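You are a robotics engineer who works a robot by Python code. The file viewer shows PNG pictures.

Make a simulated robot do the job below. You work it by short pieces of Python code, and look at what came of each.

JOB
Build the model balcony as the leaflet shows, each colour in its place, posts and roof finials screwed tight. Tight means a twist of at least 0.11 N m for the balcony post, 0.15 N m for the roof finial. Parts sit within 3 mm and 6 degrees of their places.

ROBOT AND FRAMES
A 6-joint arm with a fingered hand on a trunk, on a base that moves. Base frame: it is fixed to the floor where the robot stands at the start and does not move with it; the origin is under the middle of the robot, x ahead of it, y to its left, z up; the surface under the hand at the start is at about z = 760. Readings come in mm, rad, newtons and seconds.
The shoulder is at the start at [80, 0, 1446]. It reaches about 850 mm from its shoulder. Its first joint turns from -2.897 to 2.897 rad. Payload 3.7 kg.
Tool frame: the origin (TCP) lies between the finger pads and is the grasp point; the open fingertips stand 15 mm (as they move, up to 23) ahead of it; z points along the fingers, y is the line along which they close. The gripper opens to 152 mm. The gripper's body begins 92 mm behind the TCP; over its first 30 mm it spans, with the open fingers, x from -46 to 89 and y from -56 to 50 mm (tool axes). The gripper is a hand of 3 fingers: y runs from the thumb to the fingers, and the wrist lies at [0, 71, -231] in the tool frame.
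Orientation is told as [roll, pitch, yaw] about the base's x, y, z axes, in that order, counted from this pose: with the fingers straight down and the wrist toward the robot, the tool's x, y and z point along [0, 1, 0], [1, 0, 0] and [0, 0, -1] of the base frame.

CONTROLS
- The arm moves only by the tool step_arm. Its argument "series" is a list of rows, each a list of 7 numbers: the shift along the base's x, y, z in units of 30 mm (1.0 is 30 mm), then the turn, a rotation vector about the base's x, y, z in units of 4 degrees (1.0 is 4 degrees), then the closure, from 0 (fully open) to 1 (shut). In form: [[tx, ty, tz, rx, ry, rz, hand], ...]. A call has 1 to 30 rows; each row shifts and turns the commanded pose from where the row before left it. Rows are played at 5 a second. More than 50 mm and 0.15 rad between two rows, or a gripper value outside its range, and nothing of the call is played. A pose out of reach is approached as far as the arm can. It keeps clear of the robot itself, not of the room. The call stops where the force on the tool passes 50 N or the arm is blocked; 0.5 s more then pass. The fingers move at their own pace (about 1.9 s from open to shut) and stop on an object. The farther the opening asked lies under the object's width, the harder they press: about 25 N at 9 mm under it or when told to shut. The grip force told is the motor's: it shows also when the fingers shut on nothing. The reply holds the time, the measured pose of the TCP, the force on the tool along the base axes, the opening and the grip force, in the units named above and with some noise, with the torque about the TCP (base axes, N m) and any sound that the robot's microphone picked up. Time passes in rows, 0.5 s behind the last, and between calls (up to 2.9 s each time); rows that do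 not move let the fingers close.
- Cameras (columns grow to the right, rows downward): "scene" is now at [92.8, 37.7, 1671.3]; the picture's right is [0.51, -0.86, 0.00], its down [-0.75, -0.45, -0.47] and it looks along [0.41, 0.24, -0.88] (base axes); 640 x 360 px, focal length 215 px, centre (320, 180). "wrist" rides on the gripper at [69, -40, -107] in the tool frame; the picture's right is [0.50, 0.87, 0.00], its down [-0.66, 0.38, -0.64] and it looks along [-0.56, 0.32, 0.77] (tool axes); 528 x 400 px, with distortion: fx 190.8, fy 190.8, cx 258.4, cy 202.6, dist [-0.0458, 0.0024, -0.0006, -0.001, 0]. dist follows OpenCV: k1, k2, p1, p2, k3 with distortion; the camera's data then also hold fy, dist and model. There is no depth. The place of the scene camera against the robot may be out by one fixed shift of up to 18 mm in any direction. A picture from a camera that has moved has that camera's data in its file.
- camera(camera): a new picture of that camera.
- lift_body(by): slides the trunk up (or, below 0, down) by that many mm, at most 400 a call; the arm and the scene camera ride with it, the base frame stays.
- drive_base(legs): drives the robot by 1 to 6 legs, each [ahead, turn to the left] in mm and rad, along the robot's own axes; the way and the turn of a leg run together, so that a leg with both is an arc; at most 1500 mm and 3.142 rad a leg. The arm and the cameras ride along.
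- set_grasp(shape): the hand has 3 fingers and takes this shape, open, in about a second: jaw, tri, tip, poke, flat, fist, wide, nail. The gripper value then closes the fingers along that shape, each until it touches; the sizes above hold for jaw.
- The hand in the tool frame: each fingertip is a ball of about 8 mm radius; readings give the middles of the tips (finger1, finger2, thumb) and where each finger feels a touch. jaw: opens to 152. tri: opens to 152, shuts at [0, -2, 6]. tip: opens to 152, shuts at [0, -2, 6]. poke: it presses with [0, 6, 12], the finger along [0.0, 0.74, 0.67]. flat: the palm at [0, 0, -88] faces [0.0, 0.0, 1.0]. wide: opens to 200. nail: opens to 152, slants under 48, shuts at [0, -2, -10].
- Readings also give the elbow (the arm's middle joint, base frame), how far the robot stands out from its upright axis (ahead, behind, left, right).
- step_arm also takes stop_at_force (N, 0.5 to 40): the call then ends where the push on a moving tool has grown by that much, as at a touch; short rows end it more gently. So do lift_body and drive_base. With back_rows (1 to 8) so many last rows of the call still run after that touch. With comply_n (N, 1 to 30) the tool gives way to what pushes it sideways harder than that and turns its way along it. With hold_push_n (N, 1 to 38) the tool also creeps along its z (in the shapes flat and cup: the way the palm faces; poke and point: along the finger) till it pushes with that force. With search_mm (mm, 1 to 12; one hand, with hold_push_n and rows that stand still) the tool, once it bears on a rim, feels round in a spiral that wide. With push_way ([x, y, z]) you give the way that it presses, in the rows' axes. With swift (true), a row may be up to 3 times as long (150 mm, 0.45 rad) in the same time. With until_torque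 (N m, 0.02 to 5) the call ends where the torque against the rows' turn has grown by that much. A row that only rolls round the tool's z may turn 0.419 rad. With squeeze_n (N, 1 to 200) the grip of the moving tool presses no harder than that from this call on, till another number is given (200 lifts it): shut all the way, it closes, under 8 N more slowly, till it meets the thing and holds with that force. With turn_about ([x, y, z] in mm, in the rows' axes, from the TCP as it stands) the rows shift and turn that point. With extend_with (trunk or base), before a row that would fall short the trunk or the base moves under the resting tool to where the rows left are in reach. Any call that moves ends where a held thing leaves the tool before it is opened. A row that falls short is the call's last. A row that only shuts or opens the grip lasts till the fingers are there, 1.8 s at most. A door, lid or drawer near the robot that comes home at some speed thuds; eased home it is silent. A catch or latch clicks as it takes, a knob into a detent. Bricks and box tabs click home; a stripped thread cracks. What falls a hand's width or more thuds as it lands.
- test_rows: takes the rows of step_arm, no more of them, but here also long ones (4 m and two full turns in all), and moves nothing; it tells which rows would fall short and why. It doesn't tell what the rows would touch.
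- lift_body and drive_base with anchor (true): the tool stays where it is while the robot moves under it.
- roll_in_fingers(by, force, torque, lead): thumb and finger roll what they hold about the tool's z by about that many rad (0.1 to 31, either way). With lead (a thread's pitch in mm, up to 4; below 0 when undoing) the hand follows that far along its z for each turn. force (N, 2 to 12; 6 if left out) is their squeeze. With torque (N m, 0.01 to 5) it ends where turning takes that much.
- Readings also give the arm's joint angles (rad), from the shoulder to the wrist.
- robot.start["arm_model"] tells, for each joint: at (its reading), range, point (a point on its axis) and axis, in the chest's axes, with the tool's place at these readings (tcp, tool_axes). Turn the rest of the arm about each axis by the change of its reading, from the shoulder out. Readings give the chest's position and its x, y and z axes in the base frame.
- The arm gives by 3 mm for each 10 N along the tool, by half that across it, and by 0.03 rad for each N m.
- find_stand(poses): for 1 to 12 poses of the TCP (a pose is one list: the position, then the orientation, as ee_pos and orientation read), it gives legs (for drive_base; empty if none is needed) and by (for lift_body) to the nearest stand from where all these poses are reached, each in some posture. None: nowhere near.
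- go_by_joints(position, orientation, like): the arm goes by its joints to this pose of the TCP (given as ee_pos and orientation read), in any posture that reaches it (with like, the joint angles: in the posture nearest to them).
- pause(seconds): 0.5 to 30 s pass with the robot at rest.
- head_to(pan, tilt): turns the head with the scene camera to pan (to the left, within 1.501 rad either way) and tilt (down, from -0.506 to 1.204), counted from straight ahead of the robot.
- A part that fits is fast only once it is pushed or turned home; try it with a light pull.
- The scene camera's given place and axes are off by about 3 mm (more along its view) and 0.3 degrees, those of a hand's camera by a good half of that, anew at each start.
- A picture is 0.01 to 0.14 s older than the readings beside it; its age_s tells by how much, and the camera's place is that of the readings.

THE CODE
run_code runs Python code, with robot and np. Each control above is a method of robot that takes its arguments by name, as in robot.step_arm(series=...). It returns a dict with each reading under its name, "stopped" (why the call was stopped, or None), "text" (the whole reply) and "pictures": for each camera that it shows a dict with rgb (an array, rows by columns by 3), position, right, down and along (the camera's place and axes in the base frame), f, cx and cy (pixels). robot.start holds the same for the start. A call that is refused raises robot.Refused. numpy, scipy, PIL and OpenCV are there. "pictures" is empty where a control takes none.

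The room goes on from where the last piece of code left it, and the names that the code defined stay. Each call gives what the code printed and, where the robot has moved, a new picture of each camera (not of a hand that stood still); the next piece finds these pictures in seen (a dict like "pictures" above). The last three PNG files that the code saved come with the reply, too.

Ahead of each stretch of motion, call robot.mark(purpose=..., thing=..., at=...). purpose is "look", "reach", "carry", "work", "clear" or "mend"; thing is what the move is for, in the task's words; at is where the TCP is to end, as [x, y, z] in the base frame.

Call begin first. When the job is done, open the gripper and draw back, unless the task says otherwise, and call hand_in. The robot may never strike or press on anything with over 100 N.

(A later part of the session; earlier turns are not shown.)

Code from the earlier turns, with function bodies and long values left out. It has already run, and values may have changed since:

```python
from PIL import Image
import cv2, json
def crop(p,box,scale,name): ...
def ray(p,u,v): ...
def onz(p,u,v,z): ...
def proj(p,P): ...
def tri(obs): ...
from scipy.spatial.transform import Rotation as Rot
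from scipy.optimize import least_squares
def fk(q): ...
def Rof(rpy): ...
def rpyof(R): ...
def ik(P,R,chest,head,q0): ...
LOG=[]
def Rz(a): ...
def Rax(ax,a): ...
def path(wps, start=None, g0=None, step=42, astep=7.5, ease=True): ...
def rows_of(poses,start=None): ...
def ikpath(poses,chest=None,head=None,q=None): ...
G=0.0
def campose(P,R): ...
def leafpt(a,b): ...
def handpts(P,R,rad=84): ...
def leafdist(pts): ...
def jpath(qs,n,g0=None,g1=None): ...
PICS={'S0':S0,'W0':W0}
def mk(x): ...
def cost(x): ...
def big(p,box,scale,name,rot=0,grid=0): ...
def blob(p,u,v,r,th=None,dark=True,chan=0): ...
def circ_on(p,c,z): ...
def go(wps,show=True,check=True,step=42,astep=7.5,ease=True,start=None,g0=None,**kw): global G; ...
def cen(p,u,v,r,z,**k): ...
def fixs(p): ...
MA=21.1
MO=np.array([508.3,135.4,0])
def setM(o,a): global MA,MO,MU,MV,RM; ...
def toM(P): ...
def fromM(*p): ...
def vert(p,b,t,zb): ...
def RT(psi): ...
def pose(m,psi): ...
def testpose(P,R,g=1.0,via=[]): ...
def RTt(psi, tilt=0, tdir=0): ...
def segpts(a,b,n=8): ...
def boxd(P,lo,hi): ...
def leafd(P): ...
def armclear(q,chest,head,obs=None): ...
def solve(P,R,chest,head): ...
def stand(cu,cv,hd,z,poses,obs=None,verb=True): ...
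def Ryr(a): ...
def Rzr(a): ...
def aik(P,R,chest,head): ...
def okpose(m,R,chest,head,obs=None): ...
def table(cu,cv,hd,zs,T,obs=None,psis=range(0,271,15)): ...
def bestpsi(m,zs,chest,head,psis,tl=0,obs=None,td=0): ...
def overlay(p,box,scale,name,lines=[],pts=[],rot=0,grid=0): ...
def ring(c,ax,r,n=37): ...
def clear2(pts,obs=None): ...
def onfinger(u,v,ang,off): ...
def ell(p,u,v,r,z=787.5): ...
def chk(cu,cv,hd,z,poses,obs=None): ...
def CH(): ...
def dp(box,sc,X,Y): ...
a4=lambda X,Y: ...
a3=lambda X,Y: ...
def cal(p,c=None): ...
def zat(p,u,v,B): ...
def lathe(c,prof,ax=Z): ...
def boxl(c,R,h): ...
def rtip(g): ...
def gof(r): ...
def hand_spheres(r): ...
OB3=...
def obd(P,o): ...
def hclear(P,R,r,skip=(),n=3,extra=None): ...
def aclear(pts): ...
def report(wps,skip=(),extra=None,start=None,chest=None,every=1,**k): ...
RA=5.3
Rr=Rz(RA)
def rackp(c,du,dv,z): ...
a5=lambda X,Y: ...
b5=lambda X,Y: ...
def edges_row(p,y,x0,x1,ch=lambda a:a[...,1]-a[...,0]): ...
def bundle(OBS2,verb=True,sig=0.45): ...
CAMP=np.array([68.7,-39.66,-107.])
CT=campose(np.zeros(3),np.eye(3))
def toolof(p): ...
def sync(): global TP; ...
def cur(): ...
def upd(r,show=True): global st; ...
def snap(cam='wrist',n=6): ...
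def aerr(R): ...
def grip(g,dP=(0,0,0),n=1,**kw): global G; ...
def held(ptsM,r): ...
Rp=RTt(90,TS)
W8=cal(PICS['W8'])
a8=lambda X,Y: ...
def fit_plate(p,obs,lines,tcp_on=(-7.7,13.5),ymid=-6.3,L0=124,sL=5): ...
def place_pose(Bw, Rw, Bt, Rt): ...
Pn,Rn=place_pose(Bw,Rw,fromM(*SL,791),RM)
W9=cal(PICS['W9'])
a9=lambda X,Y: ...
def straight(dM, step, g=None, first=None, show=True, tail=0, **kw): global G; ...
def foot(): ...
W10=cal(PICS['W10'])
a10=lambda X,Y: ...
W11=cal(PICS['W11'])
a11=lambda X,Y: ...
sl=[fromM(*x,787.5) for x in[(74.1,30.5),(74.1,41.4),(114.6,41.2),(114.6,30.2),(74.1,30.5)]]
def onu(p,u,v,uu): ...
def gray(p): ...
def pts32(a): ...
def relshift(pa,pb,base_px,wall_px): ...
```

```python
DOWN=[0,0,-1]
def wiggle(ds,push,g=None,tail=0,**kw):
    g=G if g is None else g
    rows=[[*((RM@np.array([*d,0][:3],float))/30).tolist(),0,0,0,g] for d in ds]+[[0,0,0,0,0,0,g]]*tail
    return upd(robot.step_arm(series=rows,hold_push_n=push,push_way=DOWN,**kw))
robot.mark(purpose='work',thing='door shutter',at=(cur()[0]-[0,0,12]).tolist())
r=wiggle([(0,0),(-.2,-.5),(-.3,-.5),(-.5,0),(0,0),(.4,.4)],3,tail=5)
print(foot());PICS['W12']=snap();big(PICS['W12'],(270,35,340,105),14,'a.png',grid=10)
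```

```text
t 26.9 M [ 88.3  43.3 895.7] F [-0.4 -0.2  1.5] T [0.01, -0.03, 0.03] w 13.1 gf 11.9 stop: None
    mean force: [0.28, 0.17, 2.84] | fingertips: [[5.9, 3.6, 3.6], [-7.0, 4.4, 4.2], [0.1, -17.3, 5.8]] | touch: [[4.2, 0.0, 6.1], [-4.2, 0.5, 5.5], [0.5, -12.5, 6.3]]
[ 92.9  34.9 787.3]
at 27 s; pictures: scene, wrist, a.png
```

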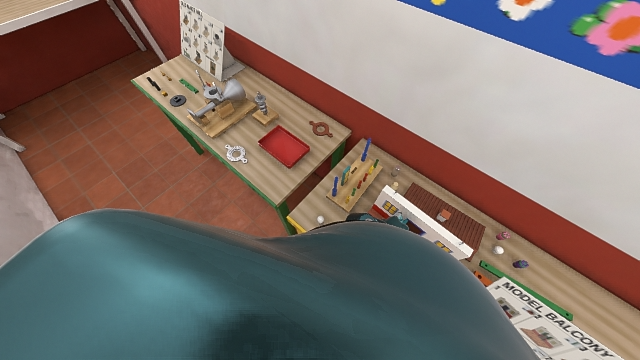

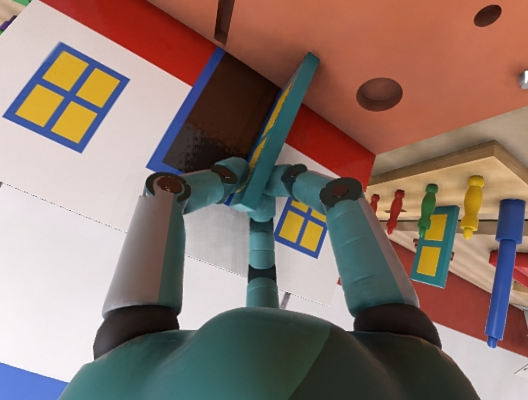

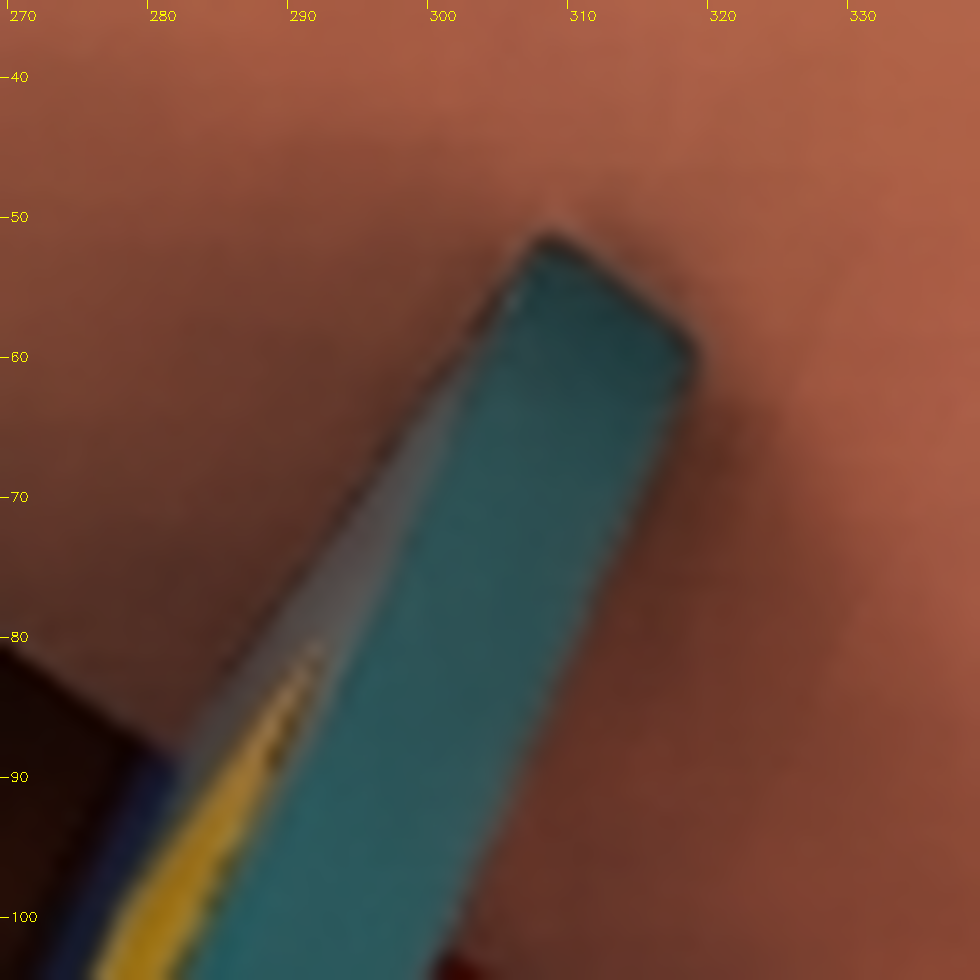

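```python
r=upd(robot.step_arm(series=[[0,0,0,0,0,0,1]]*3,hold_push_n=9,push_way=DOWN,search_mm=2,squeeze_n=18))
print(foot());PICS['W13']=snap();big(PICS['W13'],(215,25,345,225),6,'a.png',grid=10)
```

```text
t 44.0 M [ 88.6  41.7 895.1] F [-0.1  0.6  0.5] T [-0.05, 0.01, 0.03] w 13.2 gf 18.1 stop: None
    mean force: [0.08, 0.34, 4.03] | fingertips: [[6.2, 2.8, 3.0], [-6.0, 3.1, 3.6], [0.1, -17.3, 5.8]] | touch: [-, -, [0.3, -13.0, 5.9]] | the tool went since the first touch: [1.1, -1.2, 0.1]
[ 93.2  32.4 786.7]
at 44 s; pictures: scene, wrist, a.png
```

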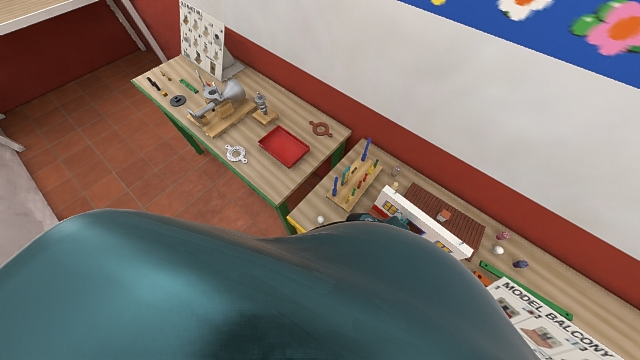

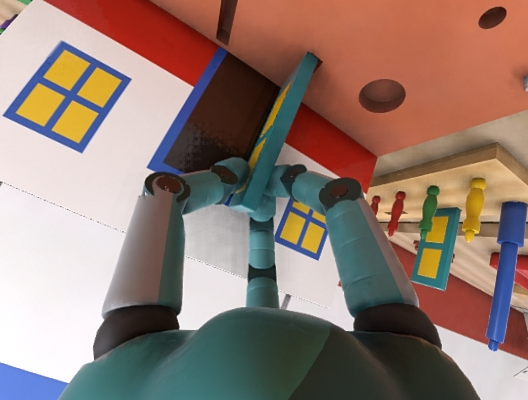

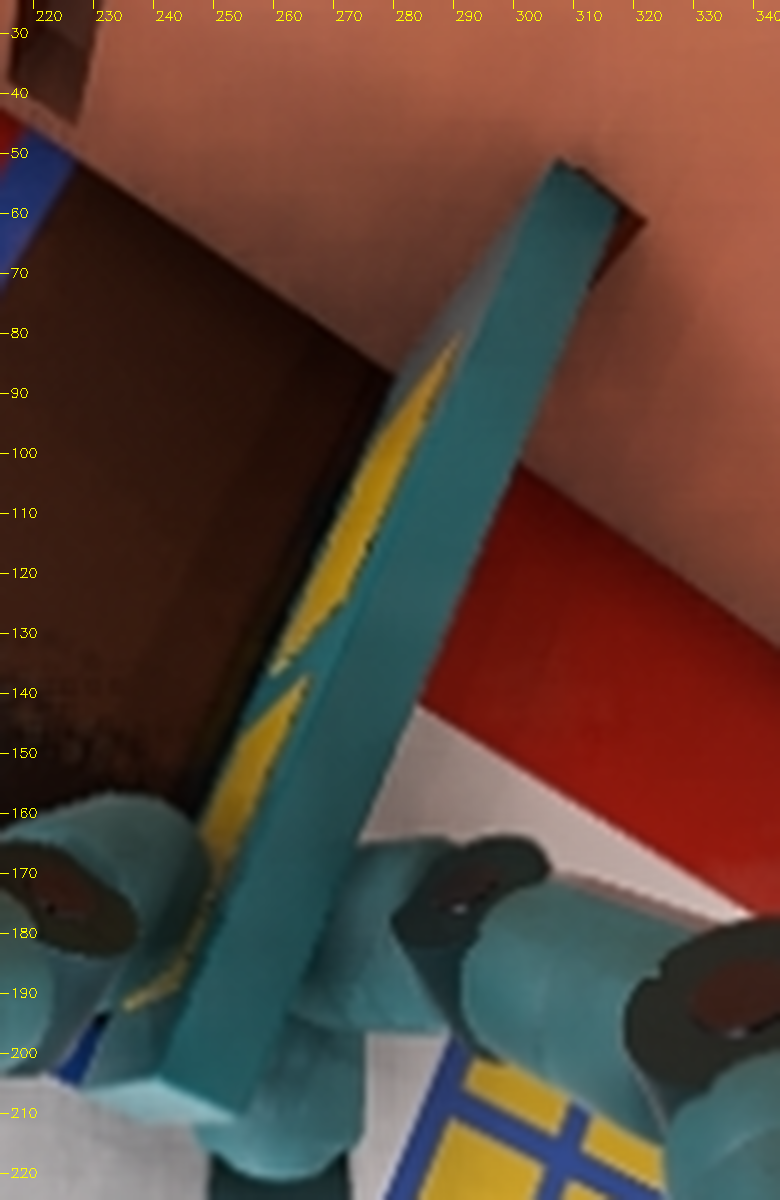

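```python
W13=cal(PICS['W13'])
def rect(p,u0,u1,v0,v1,z,sc=20,name=None,grid=5,gain=1.0):
    us=np.arange(u1,u0,-1/sc);vs=np.arange(v1,v0,-1/sc);VV,UU=np.meshgrid(vs,us)
    X=MO+np.stack([UU.ravel(),VV.ravel(),np.full(UU.size,z)],1)@RM.T;px=proj(p,X).astype(np.float32)
    a=cv2.remap(p['rgb'],px[:,0].reshape(UU.shape),px[:,1].reshape(UU.shape),cv2.INTER_CUBIC);a=np.clip(a*gain,0,255).astype(np.uint8)
    for u in range(int(np.ceil(u0/grid))*grid,int(u1),grid):y=int((u1-u)*sc);cv2.line(a,(0,y),(12,y),(255,255,0),1);cv2.putText(a,str(u),(14,y+4),0,.45,(255,255,0),1)
    for v in range(int(np.ceil(v0/grid))*grid,int(v1),grid):x=int((v1-v)*sc);cv2.line(a,(x,len(a)-12),(x,len(a)),(255,255,0),1);cv2.putText(a,str(v),(x-8,len(a)-16),0,.45,(255,255,0),1)
    if name:Image.fromarray(a).save(name)
    return a
def fixed(pb,pa=W10):
    d,x,e_=relshift(pa,pb,[(378,96),(222,40),(374,152)],[(62,45),(130,82),(7,118),(84,152),(165,170),(290,240)])
    q=cal(pb,np.r_[0,0,0,x[3:]]);q['position']=q['position']+RM@x[:3];print(d,x,e_);return q
ims=[rect(fixed(cal(PICS[k])),66,124,24,46,787.5,16,gain=1.8) for k in('W9','W10','W11','W13')]
Image.fromarray(np.hstack(ims)).save('a.png')
```

```text
[0.5 0.7 5.9] [-0.1 -0.2  0.4 -0.  -0.  -0. ] 8.0770788522629
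[-0. -0. -0.] [-0. -0. -0. -0.  0.  0.] 0.009289663958412575
[ 2.7  1.  -0. ] [ 0.3  0.7  1.4 -0.   0.   0.1] 2.02373268916611
[ 3.  -0.  -0.4] [ 1.4  0.9  0.2 -0.  -0.   0.1] 0.3551692669936119
at 44 s; pictures: a.png
```

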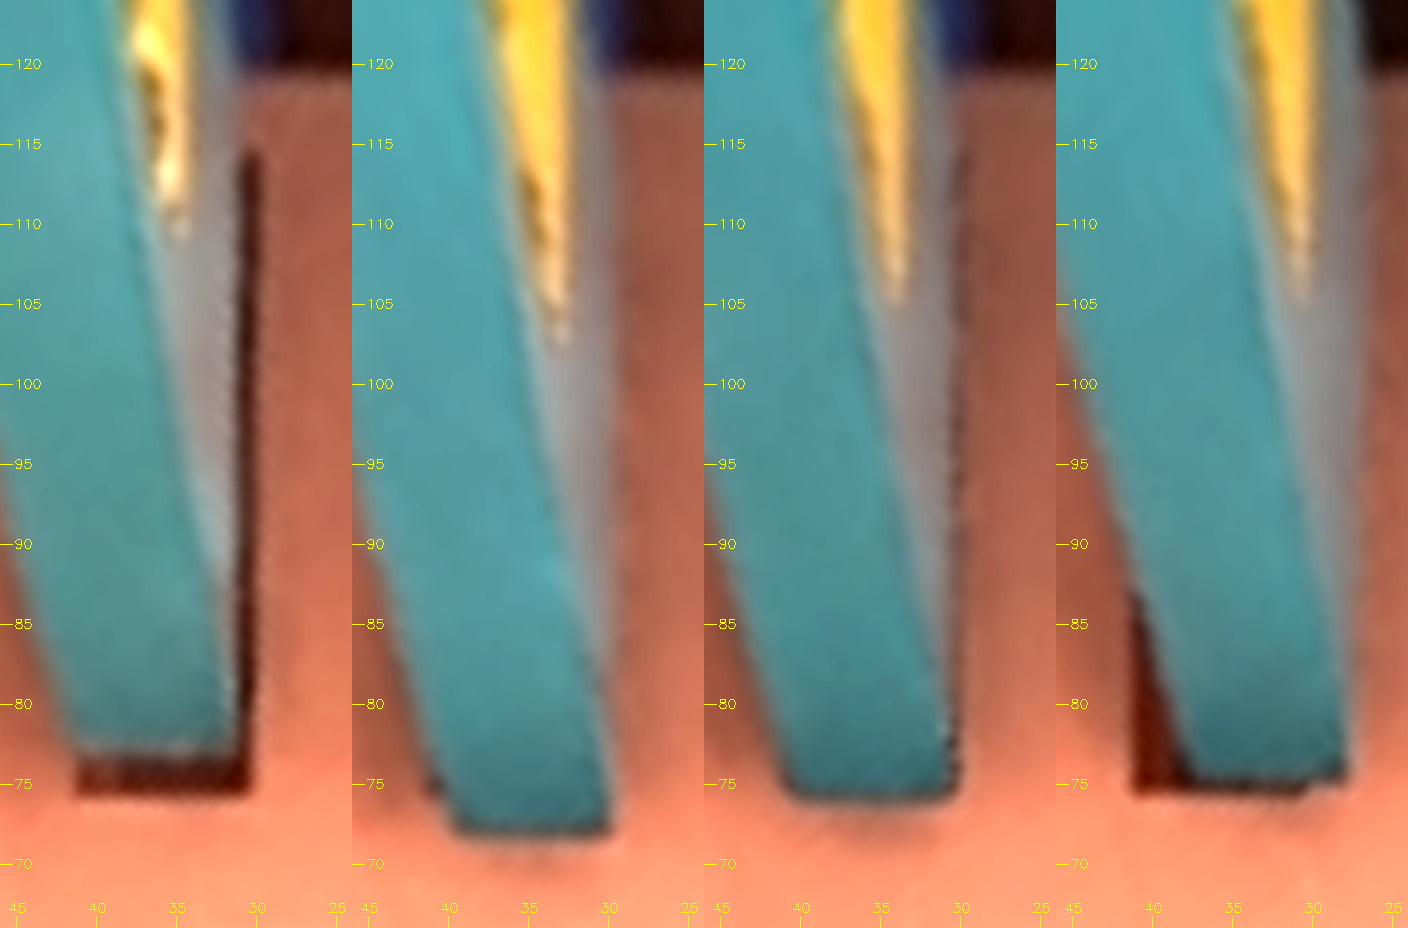

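```python
r=straight([0,0,-16],2,first=[-0.1,2.9,1.2],stop_at_force=4,squeeze_n=14)
print(foot());PICS['W14']=snap();rect(fixed(cal(PICS['W14'])),66,124,24,46,787.5,16,'a.png',gain=1.8)
```

```text
t 45.2 M [ 88.2  44.9 894.3] F [-0.9  0.2 -0.7] T [0.04, 0.01, 0.02] w 12.8 gf 14.1 stop: stopped in row 4: the force on the tool changed by as much as was asked; the commanded pose now lies on the row's line, as far along as the tool got
    fingertips: [[6.2, 2.8, 3.0], [-6.0, 3.1, 3.6], [0.1, -17.3, 5.8]] | touch: [-, -, [0.5, -12.6, 6.2]] | stopped in row 4: the force on the tool changed by as much as was asked; the commanded pose now lies on the row's line, as far along as the tool got
[ 92.6  35.7 785.9]
[ 3.4  2.3 -0.7] [ 2.2 -0.   0.4 -0.   0.   0.1] 3.0670203905484072
at 45 s; pictures: scene, wrist, a.png
```

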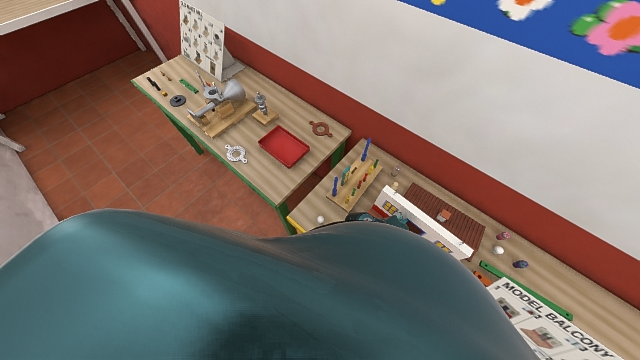

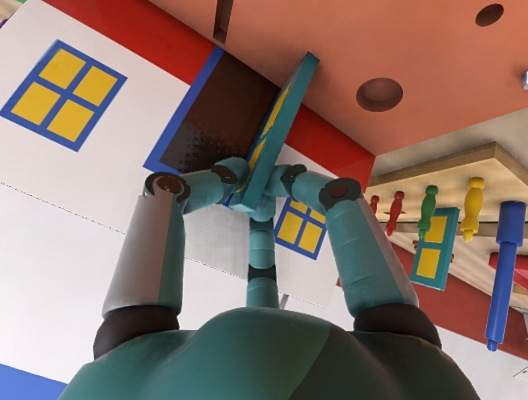

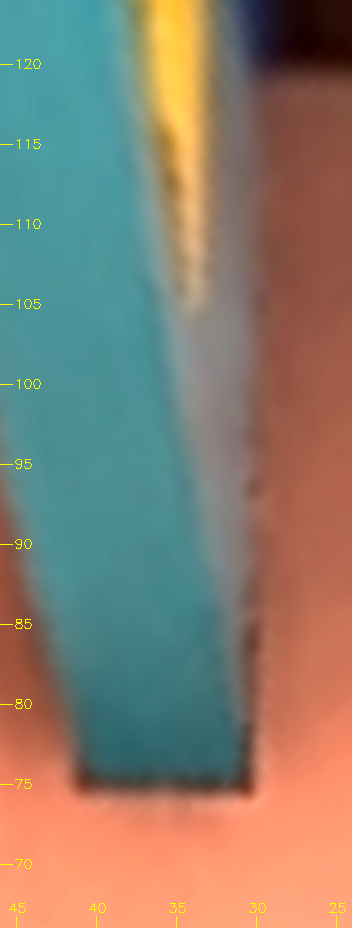

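```python
r=wiggle([(0,0),(0,0),(-.25,.12),(-.25,.12),(-.25,.12),(-.25,.1),(-.25,0)],3.5,tail=5)
print(foot());PICS['W15']=snap();rect(fixed(cal(PICS['W15'])),66,124,24,46,787.5,16,'a.png',gain=1.8)
```

```text
t 47.8 M [ 86.9  46.7 882.2] F [ 0.7 -0.3  4.4] T [-0.04, -0.06, 0.02] w 13.0 gf 13.9 stop: None
    mean force: [0.4, 0.68, 1.68] | fingertips: [[6.2, 2.8, 3.0], [-5.9, 3.2, 3.9], [0.1, -17.3, 5.8]] | touch: [-, -, [0.2, -12.7, 5.9]]
[ 92.   37.5 773.9]
[  2.6   3.5 -13.4] [ 2.9 -0.6  0.6  0.1 -0.   0.1] 12.555260436842786
at 48 s; pictures: scene, wrist, a.png
```

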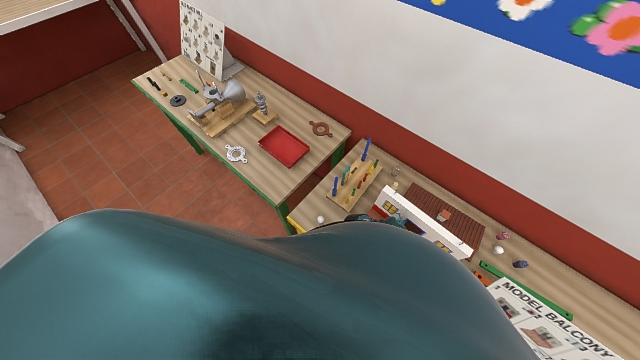

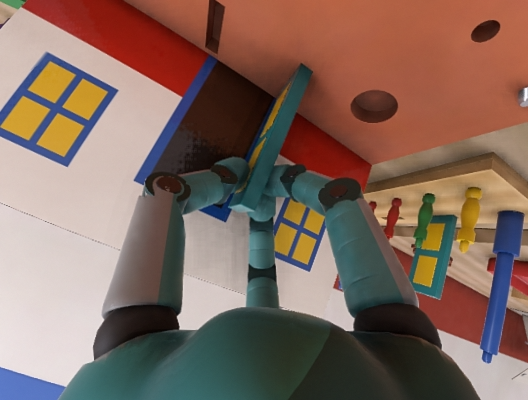

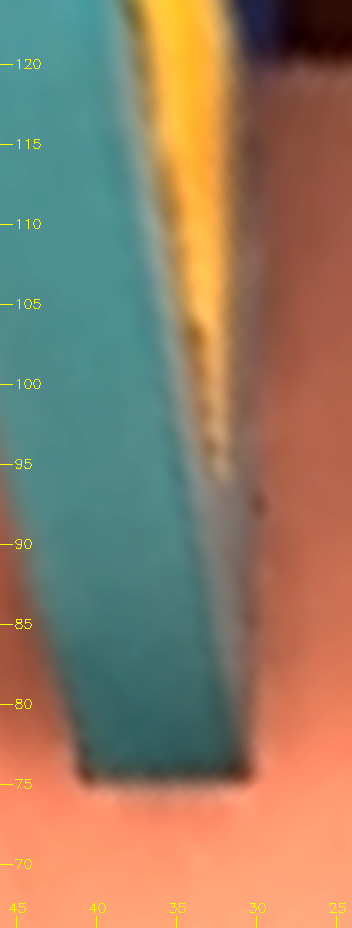

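```python
del OB3['sh2'];OB3['shL']=('b',(94.5,35.6,836.5),(20,5,61),0)
OB3['sh1']=('b',(137.4,322.5,826),(20,5,63),5.3);OB3['post1']=('c',(61,314.5),7,760,934);OB3['post2']=('c',(290,336.5),7,760,934)
TS=33;Rs=RTt(90+RA,TS,RA)
Pg=rackp((137.4,322.5),-9,6.0,881.5)
P,R=cur();g1=gof(21);g2=gof(27)
wps=[(P-R[:,2]*40,R,g1),(fromM(35,130,955),RTt(93,43),g2),(fromM(85,270,975),RTt(97,40,3),g2),(Pg+[0,0,65],RTt(90+RA,35,RA),g2),(Pg+[0,0,28],Rs,g2)]
report(wps,g0=g1,step=34)
report([(Pg,Rs,g2)],start=(Pg+[0,0,28],Rs),g0=g2,step=10,skip=('sh1',))
print(hclear(fromM(94.3-9,-36.4+6.3,890),RTt(90,TS),20))
```

```text
[ 73.2  46.3 896.5] lim 0.59 e16 (177, 'wsL') [(-3, 'shL', 'f2_2'), (15, 'wall', 'f1_2')]
[ 53.1  54.3 917.8] lim 0.50 e0 (205, 'wsL') [(17, 'shL', 'f2_2'), (35, 'wall', 'f1_2')]
[ 38.4  80.9 936.1] lim 0.37 e0 (230, 'wsL') [(42, 'shL', 'f2_2'), (50, 'wall', 'f1_2')]
[ 32.9 115.4 950.4] lim 0.24 e18 (241, 'post1') [(57, 'wall', 'f1_2'), (62, 'wsL', 'f1_2')]
[ 39.4 143.6 958.5] lim 0.18 e40 (234, 'post1') [(51, 'wall', 'f1_2'), (64, 'wsL', 'f1_2')]
[ 49.6 173.7 965. ] lim 0.12 e66 (224, 'post1') [(51, 'wall', 'f1_2'), (64, 'wsL', 'f2_2')]
[ 61.2 206.2 970.2] lim 0.08 e93 (216, 'post1') [(47, 'wall', 'f2_2'), (70, 'wsL', 'f2_2')]
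[ 73.2 238.9 973.7] lim 0.06 e118 (209, 'post1') [(49, 'post1', 'f0_2'), (58, 'wall', 'f2_2')]
[ 84.9 269.7 975. ] lim 0.05 e140 (206, 'post1') [(22, 'post1', 'f0_2'), (75, 'wall', 'f2_1')]
[105.3 301.9 968.5] lim 0.06 e169 (195, 'post1') [(7, 'post1', 'f0_2'), (58, 'sh1', 'f0_2')]
[125.9 325.6 952.8] lim 0.10 e194 (180, 'post1') [(18, 'post1', 'f0_1'), (39, 'sh1', 'f0_2')]
[127.9 327.6 927.1] lim 0.14 e199 (162, 'post1') [(16, 'post1', 'f0_1'), (17, 'sh1', 'f0_2')]
[127.9 327.6 909.5] lim 0.18 e200 (148, 'post1') [(7, 'sh1', 'f0_2'), (12, 'post1', 'f0_0')]
[127.9 327.6 904.4] lim 0.19 e200 (143, 'post1') [(12, 'post1', 'f0_0'), (60, 'r1', 'f2_2')]
[127.9 327.6 895. ] lim 0.21 e200 (136, 'post1') [(11, 'post1', 'f0_0'), (52, 'r1', 'f2_2')]
[127.9 327.6 885.7] lim 0.24 e201 (128, 'post1') [(8, 'post1', 'body'), (46, 'r1', 'f2_2')]
[127.9 327.6 881.5] lim 0.25 e201 (124, 'post1') [(4, 'post1', 'body'), (43, 'r1', 'f2_2')]
[(-1, 'wall', 'f1_2'), (35, 'shL', 'f1_2'), (65, 'wsR', 'f2_1')]
at 48 s; pictures: none, as the robot has not moved
```

```python
CTc=cal(CT)
def onfinger(u,v,ang,off):
    c=np.array([np.cos(np.radians(ang)),np.sin(np.radians(ang)),0]);n=np.array([-c[1],c[0],0])
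    if n@CAMP<0:n=-n
    o,d=ray(CTc,u,v);X=o+d*(off-o@n)/(d@n);return np.round([X@c,X[2]],1)
print('r29',onfinger(374.5,181,30,9.5),onfinger(326,157,30,8),'th',onfinger(146,181,270,9.5),onfinger(207,167,270,8))
print('f1 r6.4',onfinger(*a8(935,1045),30,9.5),onfinger(*a8(678,952),30,8),'th r17.3',onfinger(165,186,270,9.5),onfinger(*a8(300,953),270,8))
print('open',onfinger(418,177,30,9.5),onfinger(398,130,30,8),'th',onfinger(109,176,270,9.5),onfinger(124,130,270,8))
def hand_spheres(r):
    S=[];tag=[]
    Rm=np.interp(r,[8,17,29.5,84],[47,52,58.5,71]);Rd=np.interp(r,[8,17,29.5,84],[23,31,43,83])
    for i,a in enumerate((30,150,270)):
        c=np.array([np.cos(np.radians(a)),np.sin(np.radians(a)),0])
        J=[(42,-89,14),(Rm,-43,13),(Rd,-10,10.5),(r,6,8.5)]
        for k in range(3):
            for t in np.linspace(0,1,5 if k<2 else 4,endpoint=(k==2)):
                x=np.array(J[k])*(1-t)+np.array(J[k+1])*t;S.append([*(c*x[0]+[0,0,x[1]]),x[2]]);tag.append('f%d_%d'%(i,k))
    for z in(-103,-116,-129):
        S.append([0,0,z,15]);tag.append('palm')
        for rad,n in((18,6),(34,14)):
            for a in np.linspace(0,2*np.pi,n,endpoint=False):S.append([rad*np.cos(a),rad*np.sin(a),z,15]);tag.append('body')
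    S+=[[69,-40,-113,19],[69,-40,-128,19],[52,-30,-132,14]];tag+=['cam']*3
    for t in np.linspace(0,1,5):S.append([0,71*t,-145-86*t,42]);tag.append('neck')
    return np.array(S),tag
OB3['wall']=('b',(130.3,0,858),(11,160,100),0)
for t in(30,33,36):print(t,hclear(fromM(94.3-9,-36.4+6.3,890),RTt(90,t),19,n=1),hclear(rackp((137.4,322.5),-9,6.0,881.5),RTt(90+RA,t,RA),27,skip=('sh1',),n=1))
```

```text
r29 [ 58.4 -41. ] [47.1 -6.1] th [ 60.1 -41.7] [ 40.1 -10.9]
f1 r6.4 [ 44.9 -37.7] [26.4 -6.2] th r17.3 [ 53.  -40.2] [30. -9.]
open [ 71.1 -47.8] [ 83.1 -11.8] th [ 71.4 -46.6] [ 83.7 -11.7]
30 [(3, 'wall', 'f1_1')] [(6, 'post1', 'body')]
33 [(5, 'wall', 'f1_2')] [(4, 'post1', 'body')]
36 [(6, 'wall', 'f1_2')] [(3, 'post1', 'body')]
at 48 s; pictures: none, as the robot has not moved
```

```python
TS=32;Rs=RTt(90+RA,TS,RA);Pg=rackp((137.4,322.5),-9,6.0,881.5)
g1=gof(22.5);g2=gof(27)
robot.mark(purpose='clear',thing='door shutter',at=(P-R[:,2]*40).tolist())
r=grip(g1,n=0)
P,R=cur()
wps=[(P-R[:,2]*36+[0,0,4],R,g1),(fromM(45,130,955),RTt(93,43),g2),(fromM(105,255,975),RTt(97,39,3),g2),(Pg+[0,0,68],RTt(90+RA,34,RA),g2),(Pg+[0,0,26],Rs,g2)]
report(wps,step=34,every=2)
robot.mark(purpose='reach',thing='door shutter',at=Pg.tolist())
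r=go(wps,step=34)
PICS['W16']=snap()
overlay(cal(PICS['W16']),(150,0,528,330),3.5,'a.png',boxl(fromM(137.4,322.5,832),Rz(MA+5.3),np.array([20,5,57]))+lathe(fromM(61,314.5,0),[(776,10),(818,10),(924,6),(934,2)]),grid=20)
```

```text
t 49.5 M [ 86.9  46.7 882.1] F [ 0.6 -0.1 -0.3] T [0.06, 0.01, -0.01] w 28.9 gf 0.1 stop: None
    mean force: [0.37, -0.29, 0.38] | fingertips: [[18.8, 10.5, 6.0], [-18.8, 11.4, 6.4], [0.4, -24.6, 6.3]]
[ 74.3  46.3 897.3] lim 0.59 e17 (176, 'wsL') [(-1, 'shL', 'f2_2'), (18, 'wall', 'f1_2')]
[ 44.5  81.4 937.1] lim 0.38 e5 (225, 'wsL') [(39, 'shL', 'f2_2'), (46, 'wall', 'f1_2')]
[ 51.  144.3 958.9] lim 0.20 e47 (227, 'post1') [(41, 'wall', 'f1_2'), (54, 'wsL', 'f1_2')]
[ 80.6 202.8 970.9] lim 0.12 e103 (207, 'post1') [(29, 'wall', 'f2_2'), (49, 'wsL', 'f2_2')]
[108.3 263.9 974.6] lim 0.09 e154 (196, 'post1') [(29, 'post1', 'f0_1'), (58, 'wall', 'f2_1')]
[127.7 327.  952.3] lim 0.09 e199 (181, 'post1') [(21, 'post1', 'f0_1'), (39, 'sh1', 'f0_2')]
[127.9 327.6 907.5] lim 0.17 e202 (147, 'post1') [(7, 'sh1', 'f0_2'), (12, 'post1', 'f0_0')]
t 52.7 M [129.  325.4 906.3] F [-0.3 -0.5  0.3] T [-0.04, -0.05, -0.02] w 37.3 gf 0.1 stop: None
    fingertips: [[23.5, 12.9, 5.7], [-23.0, 12.7, 5.6], [0.1, -26.8, 6.2]]
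at 53 s; pictures: scene, wrist, a.png
```

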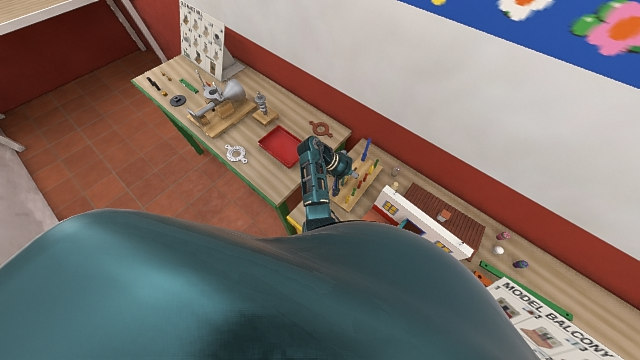

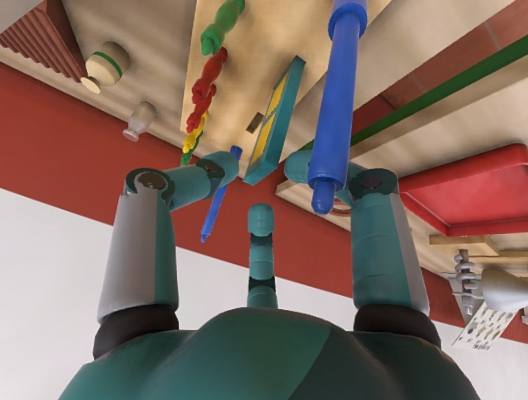

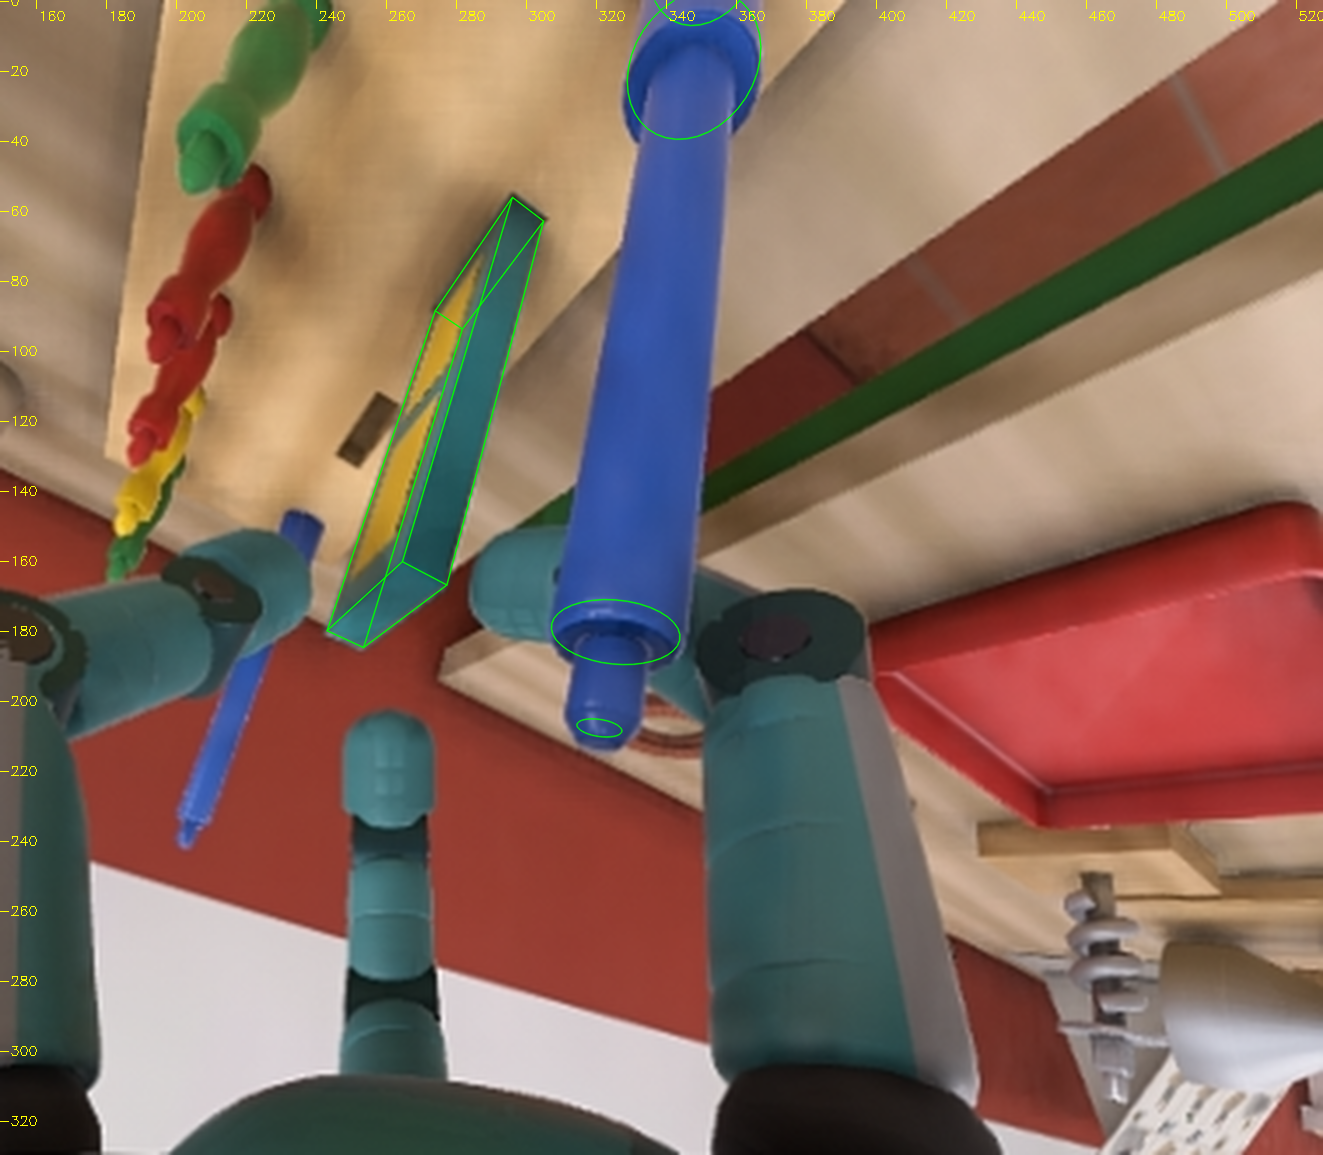

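```python
Pg=Pg+[0,0,.5]
d=toM(Pg)-toM(cur()[0]);print(d,aerr(Rs))
r=straight([0,0,d[2]+6],7,first=[d[0],d[1],-6],stop_at_force=4)
if not r['stopped']:
    r=grip(1.0,n=0,squeeze_n=12)
PICS['W17']=snap()
overlay(cal(PICS['W17']),(150,0,528,330),3.5,'a.png',boxl(fromM(137.4,322.5,832),Rz(MA+5.3),np.array([20,5,57])),grid=20)
```

```text
[ -1.1   2.3 -24.3] [0.19, -0.06, 0.12]
t 54.2 M [128.3 327.7 882. ] F [-0.1 -0.3 -0.5] T [-0.0, -0.03, 0.02] w 37.3 gf 0.1 stop: None
    fingertips: [[23.5, 12.9, 5.7], [-23.0, 12.7, 5.6], [0.1, -26.8, 6.2]]
t 55.7 M [128.3 327.7 881.7] F [-0.3  0.9  0.4] T [0.02, 0.02, 0.02] w 13.6 gf 12.4 stop: None
    mean force: [0.01, -0.12, 0.05] | fingertips: [[11.3, 6.7, 5.5], [-13.1, 7.2, 6.5], [0.3, -16.8, 5.3]] | touch: [[12.1, 0.5, 6.3], [-13.8, 0.0, 6.1], [0.0, -9.8, 5.9]]
at 56 s; pictures: scene, wrist, a.png
```

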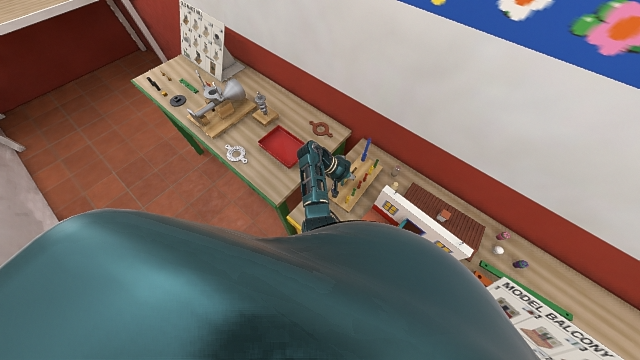

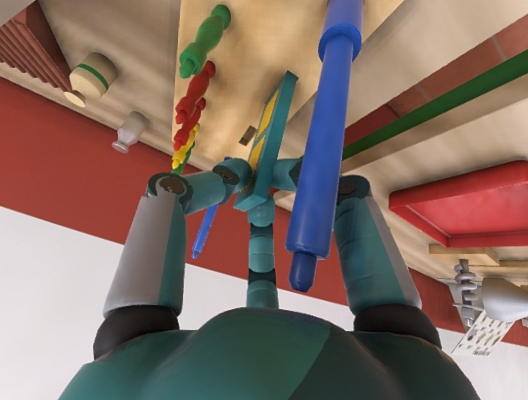

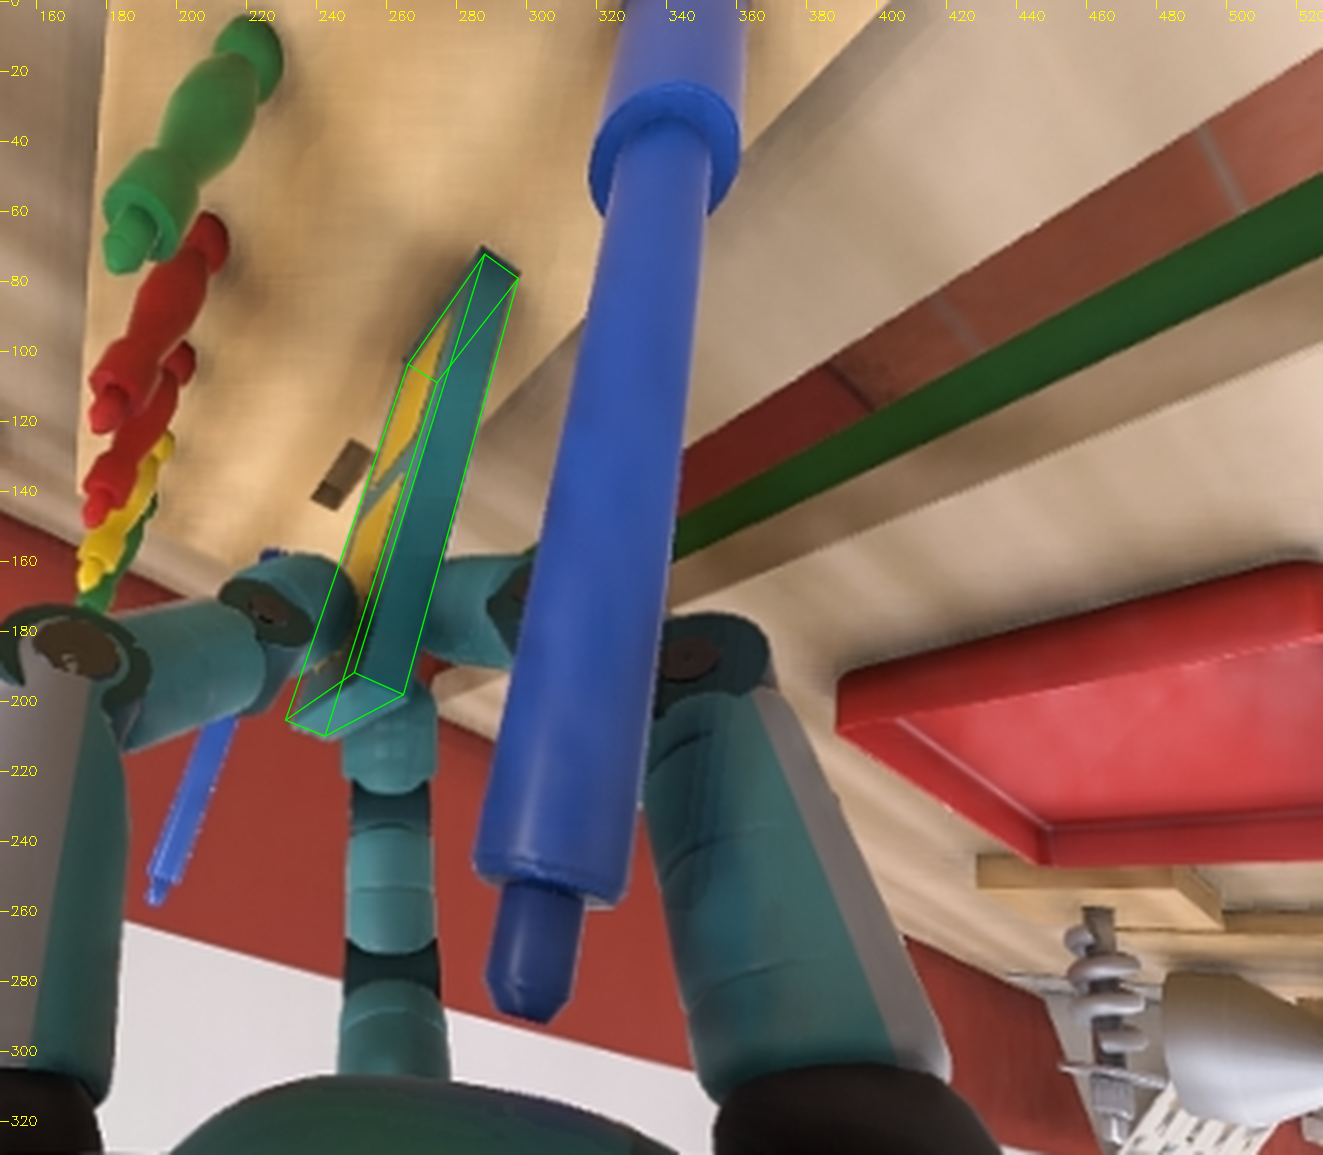

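```python
HS=held([np.r_[137.4,322.5,0]+Rr@[a,0,0]+[0,0,z] for a in(-15,-5,5,15) for z in np.linspace(772,884,9)],5.5)
del OB3['sh1']
P0=cur()[0];Rp=RTt(90,TS)
wps=[(P0+[0,0,45],Rs,1),(fromM(126,315,970),RTt(96,35,RA),1),(fromM(88,240,978),RTt(95,39,3),1),(fromM(35,140,955),RTt(92,38),1),(fromM(25,35,930),RTt(90,35),1),(fromM(52,-26,917),Rp,1),(fromM(83,-30,909),Rp,1)]
report(wps,skip=('rack',),extra=HS,step=32)
```

```text
[128.3 327.7 899.1] lim 0.20 e202 (140, 'post1') [(9, 'post1', 'f0_0'), (24, 'table', 'held')]
[128.3 327.6 930.1] lim 0.12 e202 (165, 'post1') [(14, 'post1', 'f0_1'), (52, 'r1', 'held')]
[127.2 319.2 964.6] lim 0.07 e196 (189, 'post1') [(31, 'post1', 'f0_1'), (44, 'r1', 'held')]
[120.3 302.7 973.4] lim 0.06 e183 (195, 'post1') [(32, 'post1', 'f0_1'), (33, 'g1', 'held')]
[105.1 272.9 976.8] lim 0.05 e159 (201, 'post1') [(17, 'g1', 'held'), (22, 'r1', 'held')]
[ 88.7 241.4 978. ] lim 0.06 e133 (207, 'post1') [(23, 'g1', 'held'), (28, 'y1', 'held')]
[ 73.9 214.4 975.5] lim 0.06 e112 (214, 'post1') [(38, 'y1', 'held'), (40, 'g1', 'held')]
[ 58.5 187.6 968.8] lim 0.07 e88 (221, 'post1') [(27, 'wall', 'held'), (59, 'y1', 'held')]
[ 44.1 160.7 960.7] lim 0.10 e64 (228, 'post1') [(34, 'wall', 'held'), (57, 'wsL', 'held')]
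[ 32.6 133.1 953.4] lim 0.14 e40 (238, 'post1') [(47, 'wall', 'held'), (51, 'base', 'held')]
[ 25.8 102.9 946.1] lim 0.23 e16 (242, 'wsL') [(43, 'base', 'held'), (52, 'shL', 'held')]
[ 23.5  71.5 938.7] lim 0.32 e-4 (235, 'wsL') [(26, 'shL', 'held'), (36, 'base', 'held')]
[ 24.4  41.5 931.5] lim 0.32 e-15 (229, 'wsL') [(15, 'shL', 'held'), (29, 'base', 'held')]
[ 29.4  10.5 925.4] lim 0.34 e-12 (222, 'wsL') [(23, 'base', 'held'), (26, 'shL', 'held')]
[ 43.2 -19.5 919.7] lim 0.38 e7 (211, 'wall') [(17, 'base', 'held'), (44, 'table', 'held')]
[ 68.  -30.  912.7] lim 0.47 e34 (186, 'wall') [(10, 'base', 'held'), (22, 'wall', 'held')]
[ 83. -30. 909.] lim 0.52 e48 (173, 'wall') [(6, 'base', 'held'), (7, 'wall', 'held')]
at 56 s; pictures: none, as the robot has not moved
```

```python
wps=[(P0+[0,0,45],Rs,1),(fromM(126,315,970),RTt(96,35,RA),1),(fromM(92,240,978),RTt(95,39,3),1),(fromM(50,140,958),RTt(92,32),1),(fromM(42,40,938),RTt(90,22),1),(fromM(56,-24,920),RTt(90,27),1),(fromM(83,-30,909),Rp,1)]
report(wps,skip=('rack',),extra=HS,step=32)
robot.mark(purpose='carry',thing='door shutter',at=fromM(85,-30,890).tolist())
r=go(wps,step=32)
if r:
    print(aerr(Rp));PICS['W18']=snap();big(PICS['W18'],(215,25,335,225),7,'a.png',grid=10)
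```

```text
[128.3 327.7 898.6] lim 0.20 e202 (139, 'post1') [(9, 'post1', 'f0_0'), (23, 'table', 'held')]
[128.3 327.7 928.6] lim 0.13 e203 (164, 'post1') [(14, 'post1', 'f0_1'), (52, 'r1', 'held')]
[127.4 320.2 962.5] lim 0.07 e197 (187, 'post1') [(29, 'post1', 'f0_1'), (45, 'r1', 'held')]
[121.8 305.1 972.9] lim 0.06 e185 (194, 'post1') [(33, 'post1', 'f0_1'), (34, 'r1', 'held')]
[108.6 276.7 976.5] lim 0.06 e163 (199, 'post1') [(17, 'g1', 'held'), (22, 'r1', 'held')]
[ 94.2 245.  978. ] lim 0.06 e138 (205, 'post1') [(21, 'g1', 'held'), (31, 'r1', 'held')]
[ 82.2 217.3 976.2] lim 0.06 e121 (211, 'post1') [(37, 'y1', 'held'), (38, 'g1', 'held')]
[ 70.4 189.9 970.6] lim 0.06 e105 (217, 'post1') [(24, 'wall', 'held'), (57, 'y1', 'held')]
[ 58.9 162.5 963.4] lim 0.07 e88 (223, 'post1') [(28, 'wall', 'held'), (47, 'wsL', 'held')]
[ 48.3 135.3 957. ] lim 0.10 e71 (231, 'wsL') [(42, 'wall', 'held'), (48, 'wsL', 'held')]
[ 42.2 106.3 951.4] lim 0.13 e59 (221, 'wsL') [(48, 'base', 'held'), (48, 'wall', 'held')]
[ 40.9  76.  945.7] lim 0.19 e54 (210, 'wsL') [(28, 'shL', 'held'), (41, 'base', 'held')]
[ 41.7  46.1 939.4] lim 0.24 e56 (199, 'wsL') [(10, 'shL', 'held'), (34, 'base', 'held')]
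[ 42.8  14.  932.4] lim 0.36 e44 (198, 'wsL') [(21, 'shL', 'held'), (27, 'base', 'held')]
[ 48.8 -16.9 924.2] lim 0.39 e39 (199, 'wsL') [(20, 'base', 'held'), (41, 'wall', 'held')]
[ 69.  -28.3 914.3] lim 0.47 e43 (184, 'wall') [(11, 'base', 'held'), (21, 'wall', 'held')]
[ 83. -30. 909.] lim 0.52 e48 (173, 'wall') [(6, 'base', 'held'), (7, 'wall', 'held')]
t 59.6 M [ 82.8 -29.  909.6] F [0.2 0.5 0.4] T [-0.03, -0.01, 0.0] w 13.5 gf 12.5 stop: None
    fingertips: [[8.4, 5.2, 4.2], [-7.5, 5.2, 3.9], [0.8, -16.0, 5.9]] | touch: [[7.9, -1.1, 5.1], [-8.4, -1.1, 4.8], [0.4, -11.8, 6.2]]
[0.06, 0.5, 0.15]
at 60 s; pictures: scene, wrist, a.png
```

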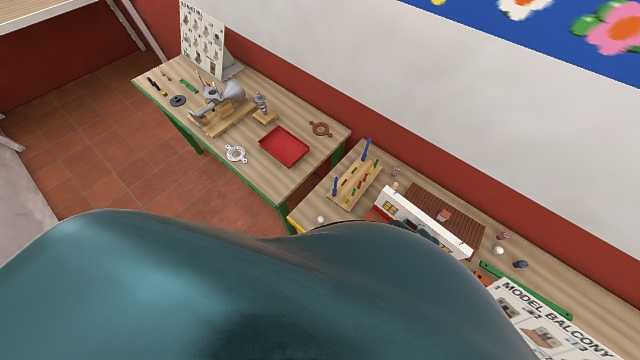

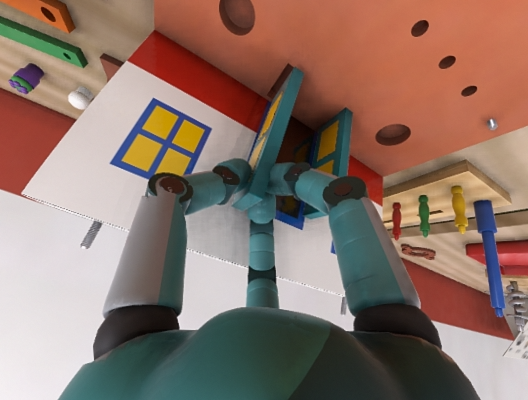

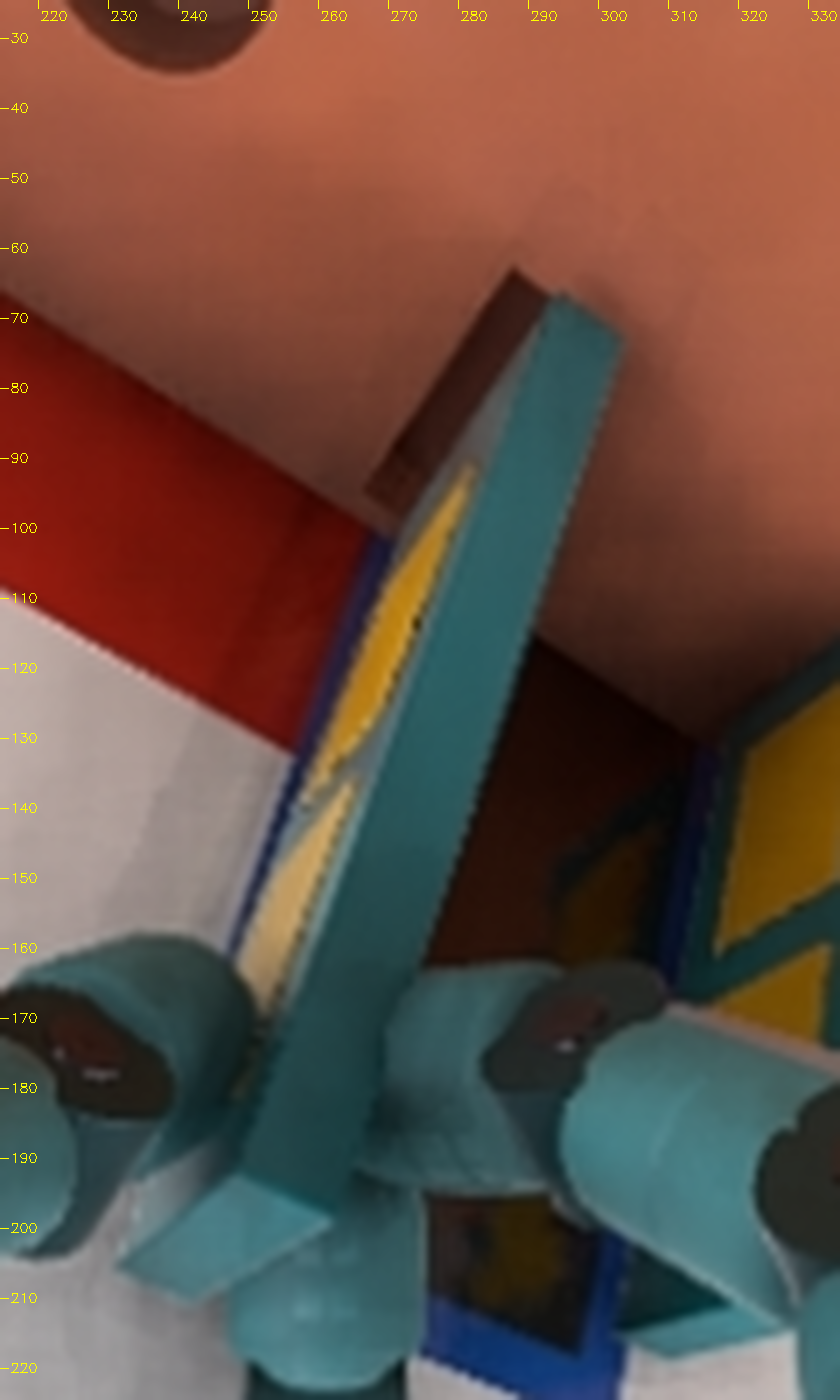

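```python
W18=cal(PICS['W18']);a_=lambda X,Y:dp((215,25),7,X,Y)
sl=[toM(onz(W18,*a_(*x),787.5)) for x in[(514,264),(361,490)]];print('slot',sl,'wall',[toM(onz(W18,u,v,787.5)) for u,v in[(154,30),(215,66.3),(383,177)]])
T,Rw,Lsh=fit_plate(W18,dict(tFR=a_(240,1173),tFL=a_(336,1222),tBR=a_(113,1268),tBL=a_(192,1302),bFR=a_(560,288),bFL=a_(628,338)),[(('bFR','bBR'),a_(440,470))],tcp_on=(-9,7),ymid=-6.1,L0=122,sL=.5)
overlay(W18,(215,25,335,225),7,'a.png',boxl(T-Rw[:,2]*Lsh/2,Rw,np.array([20,5,Lsh/2])),grid=10)
print('rel. to tool, first shutter: L from contact', 914.2+13.5-(914.2-895.9)-787.5)
```

```text
slot [array([ 73. , -42.2, 787.5]), array([113.7, -42.7, 787.5])] wall [array([ 118.6, -159.4,  787.5]), array([117.9, -99.6, 787.5]), array([119.5, 158.3, 787.5])]
top [ 90.8 -35.8 917.8] rot [1.9 1.8 1.6] L 122.2 sd [0.7 0.2 0.3 0.1 0.3 0.4 0.5] res [-0.8  0.7  0.7  0.1  0.5 -0.7  0.5 -0.5  0.3  0.5 -0.2  0.1  0.4  1.   0.9 -1.   0.5]
bottom [ 86.8 -31.8 795.7]
rel. to tool, first shutter: L from contact 121.89999999999998
at 60 s; pictures: a.png
```

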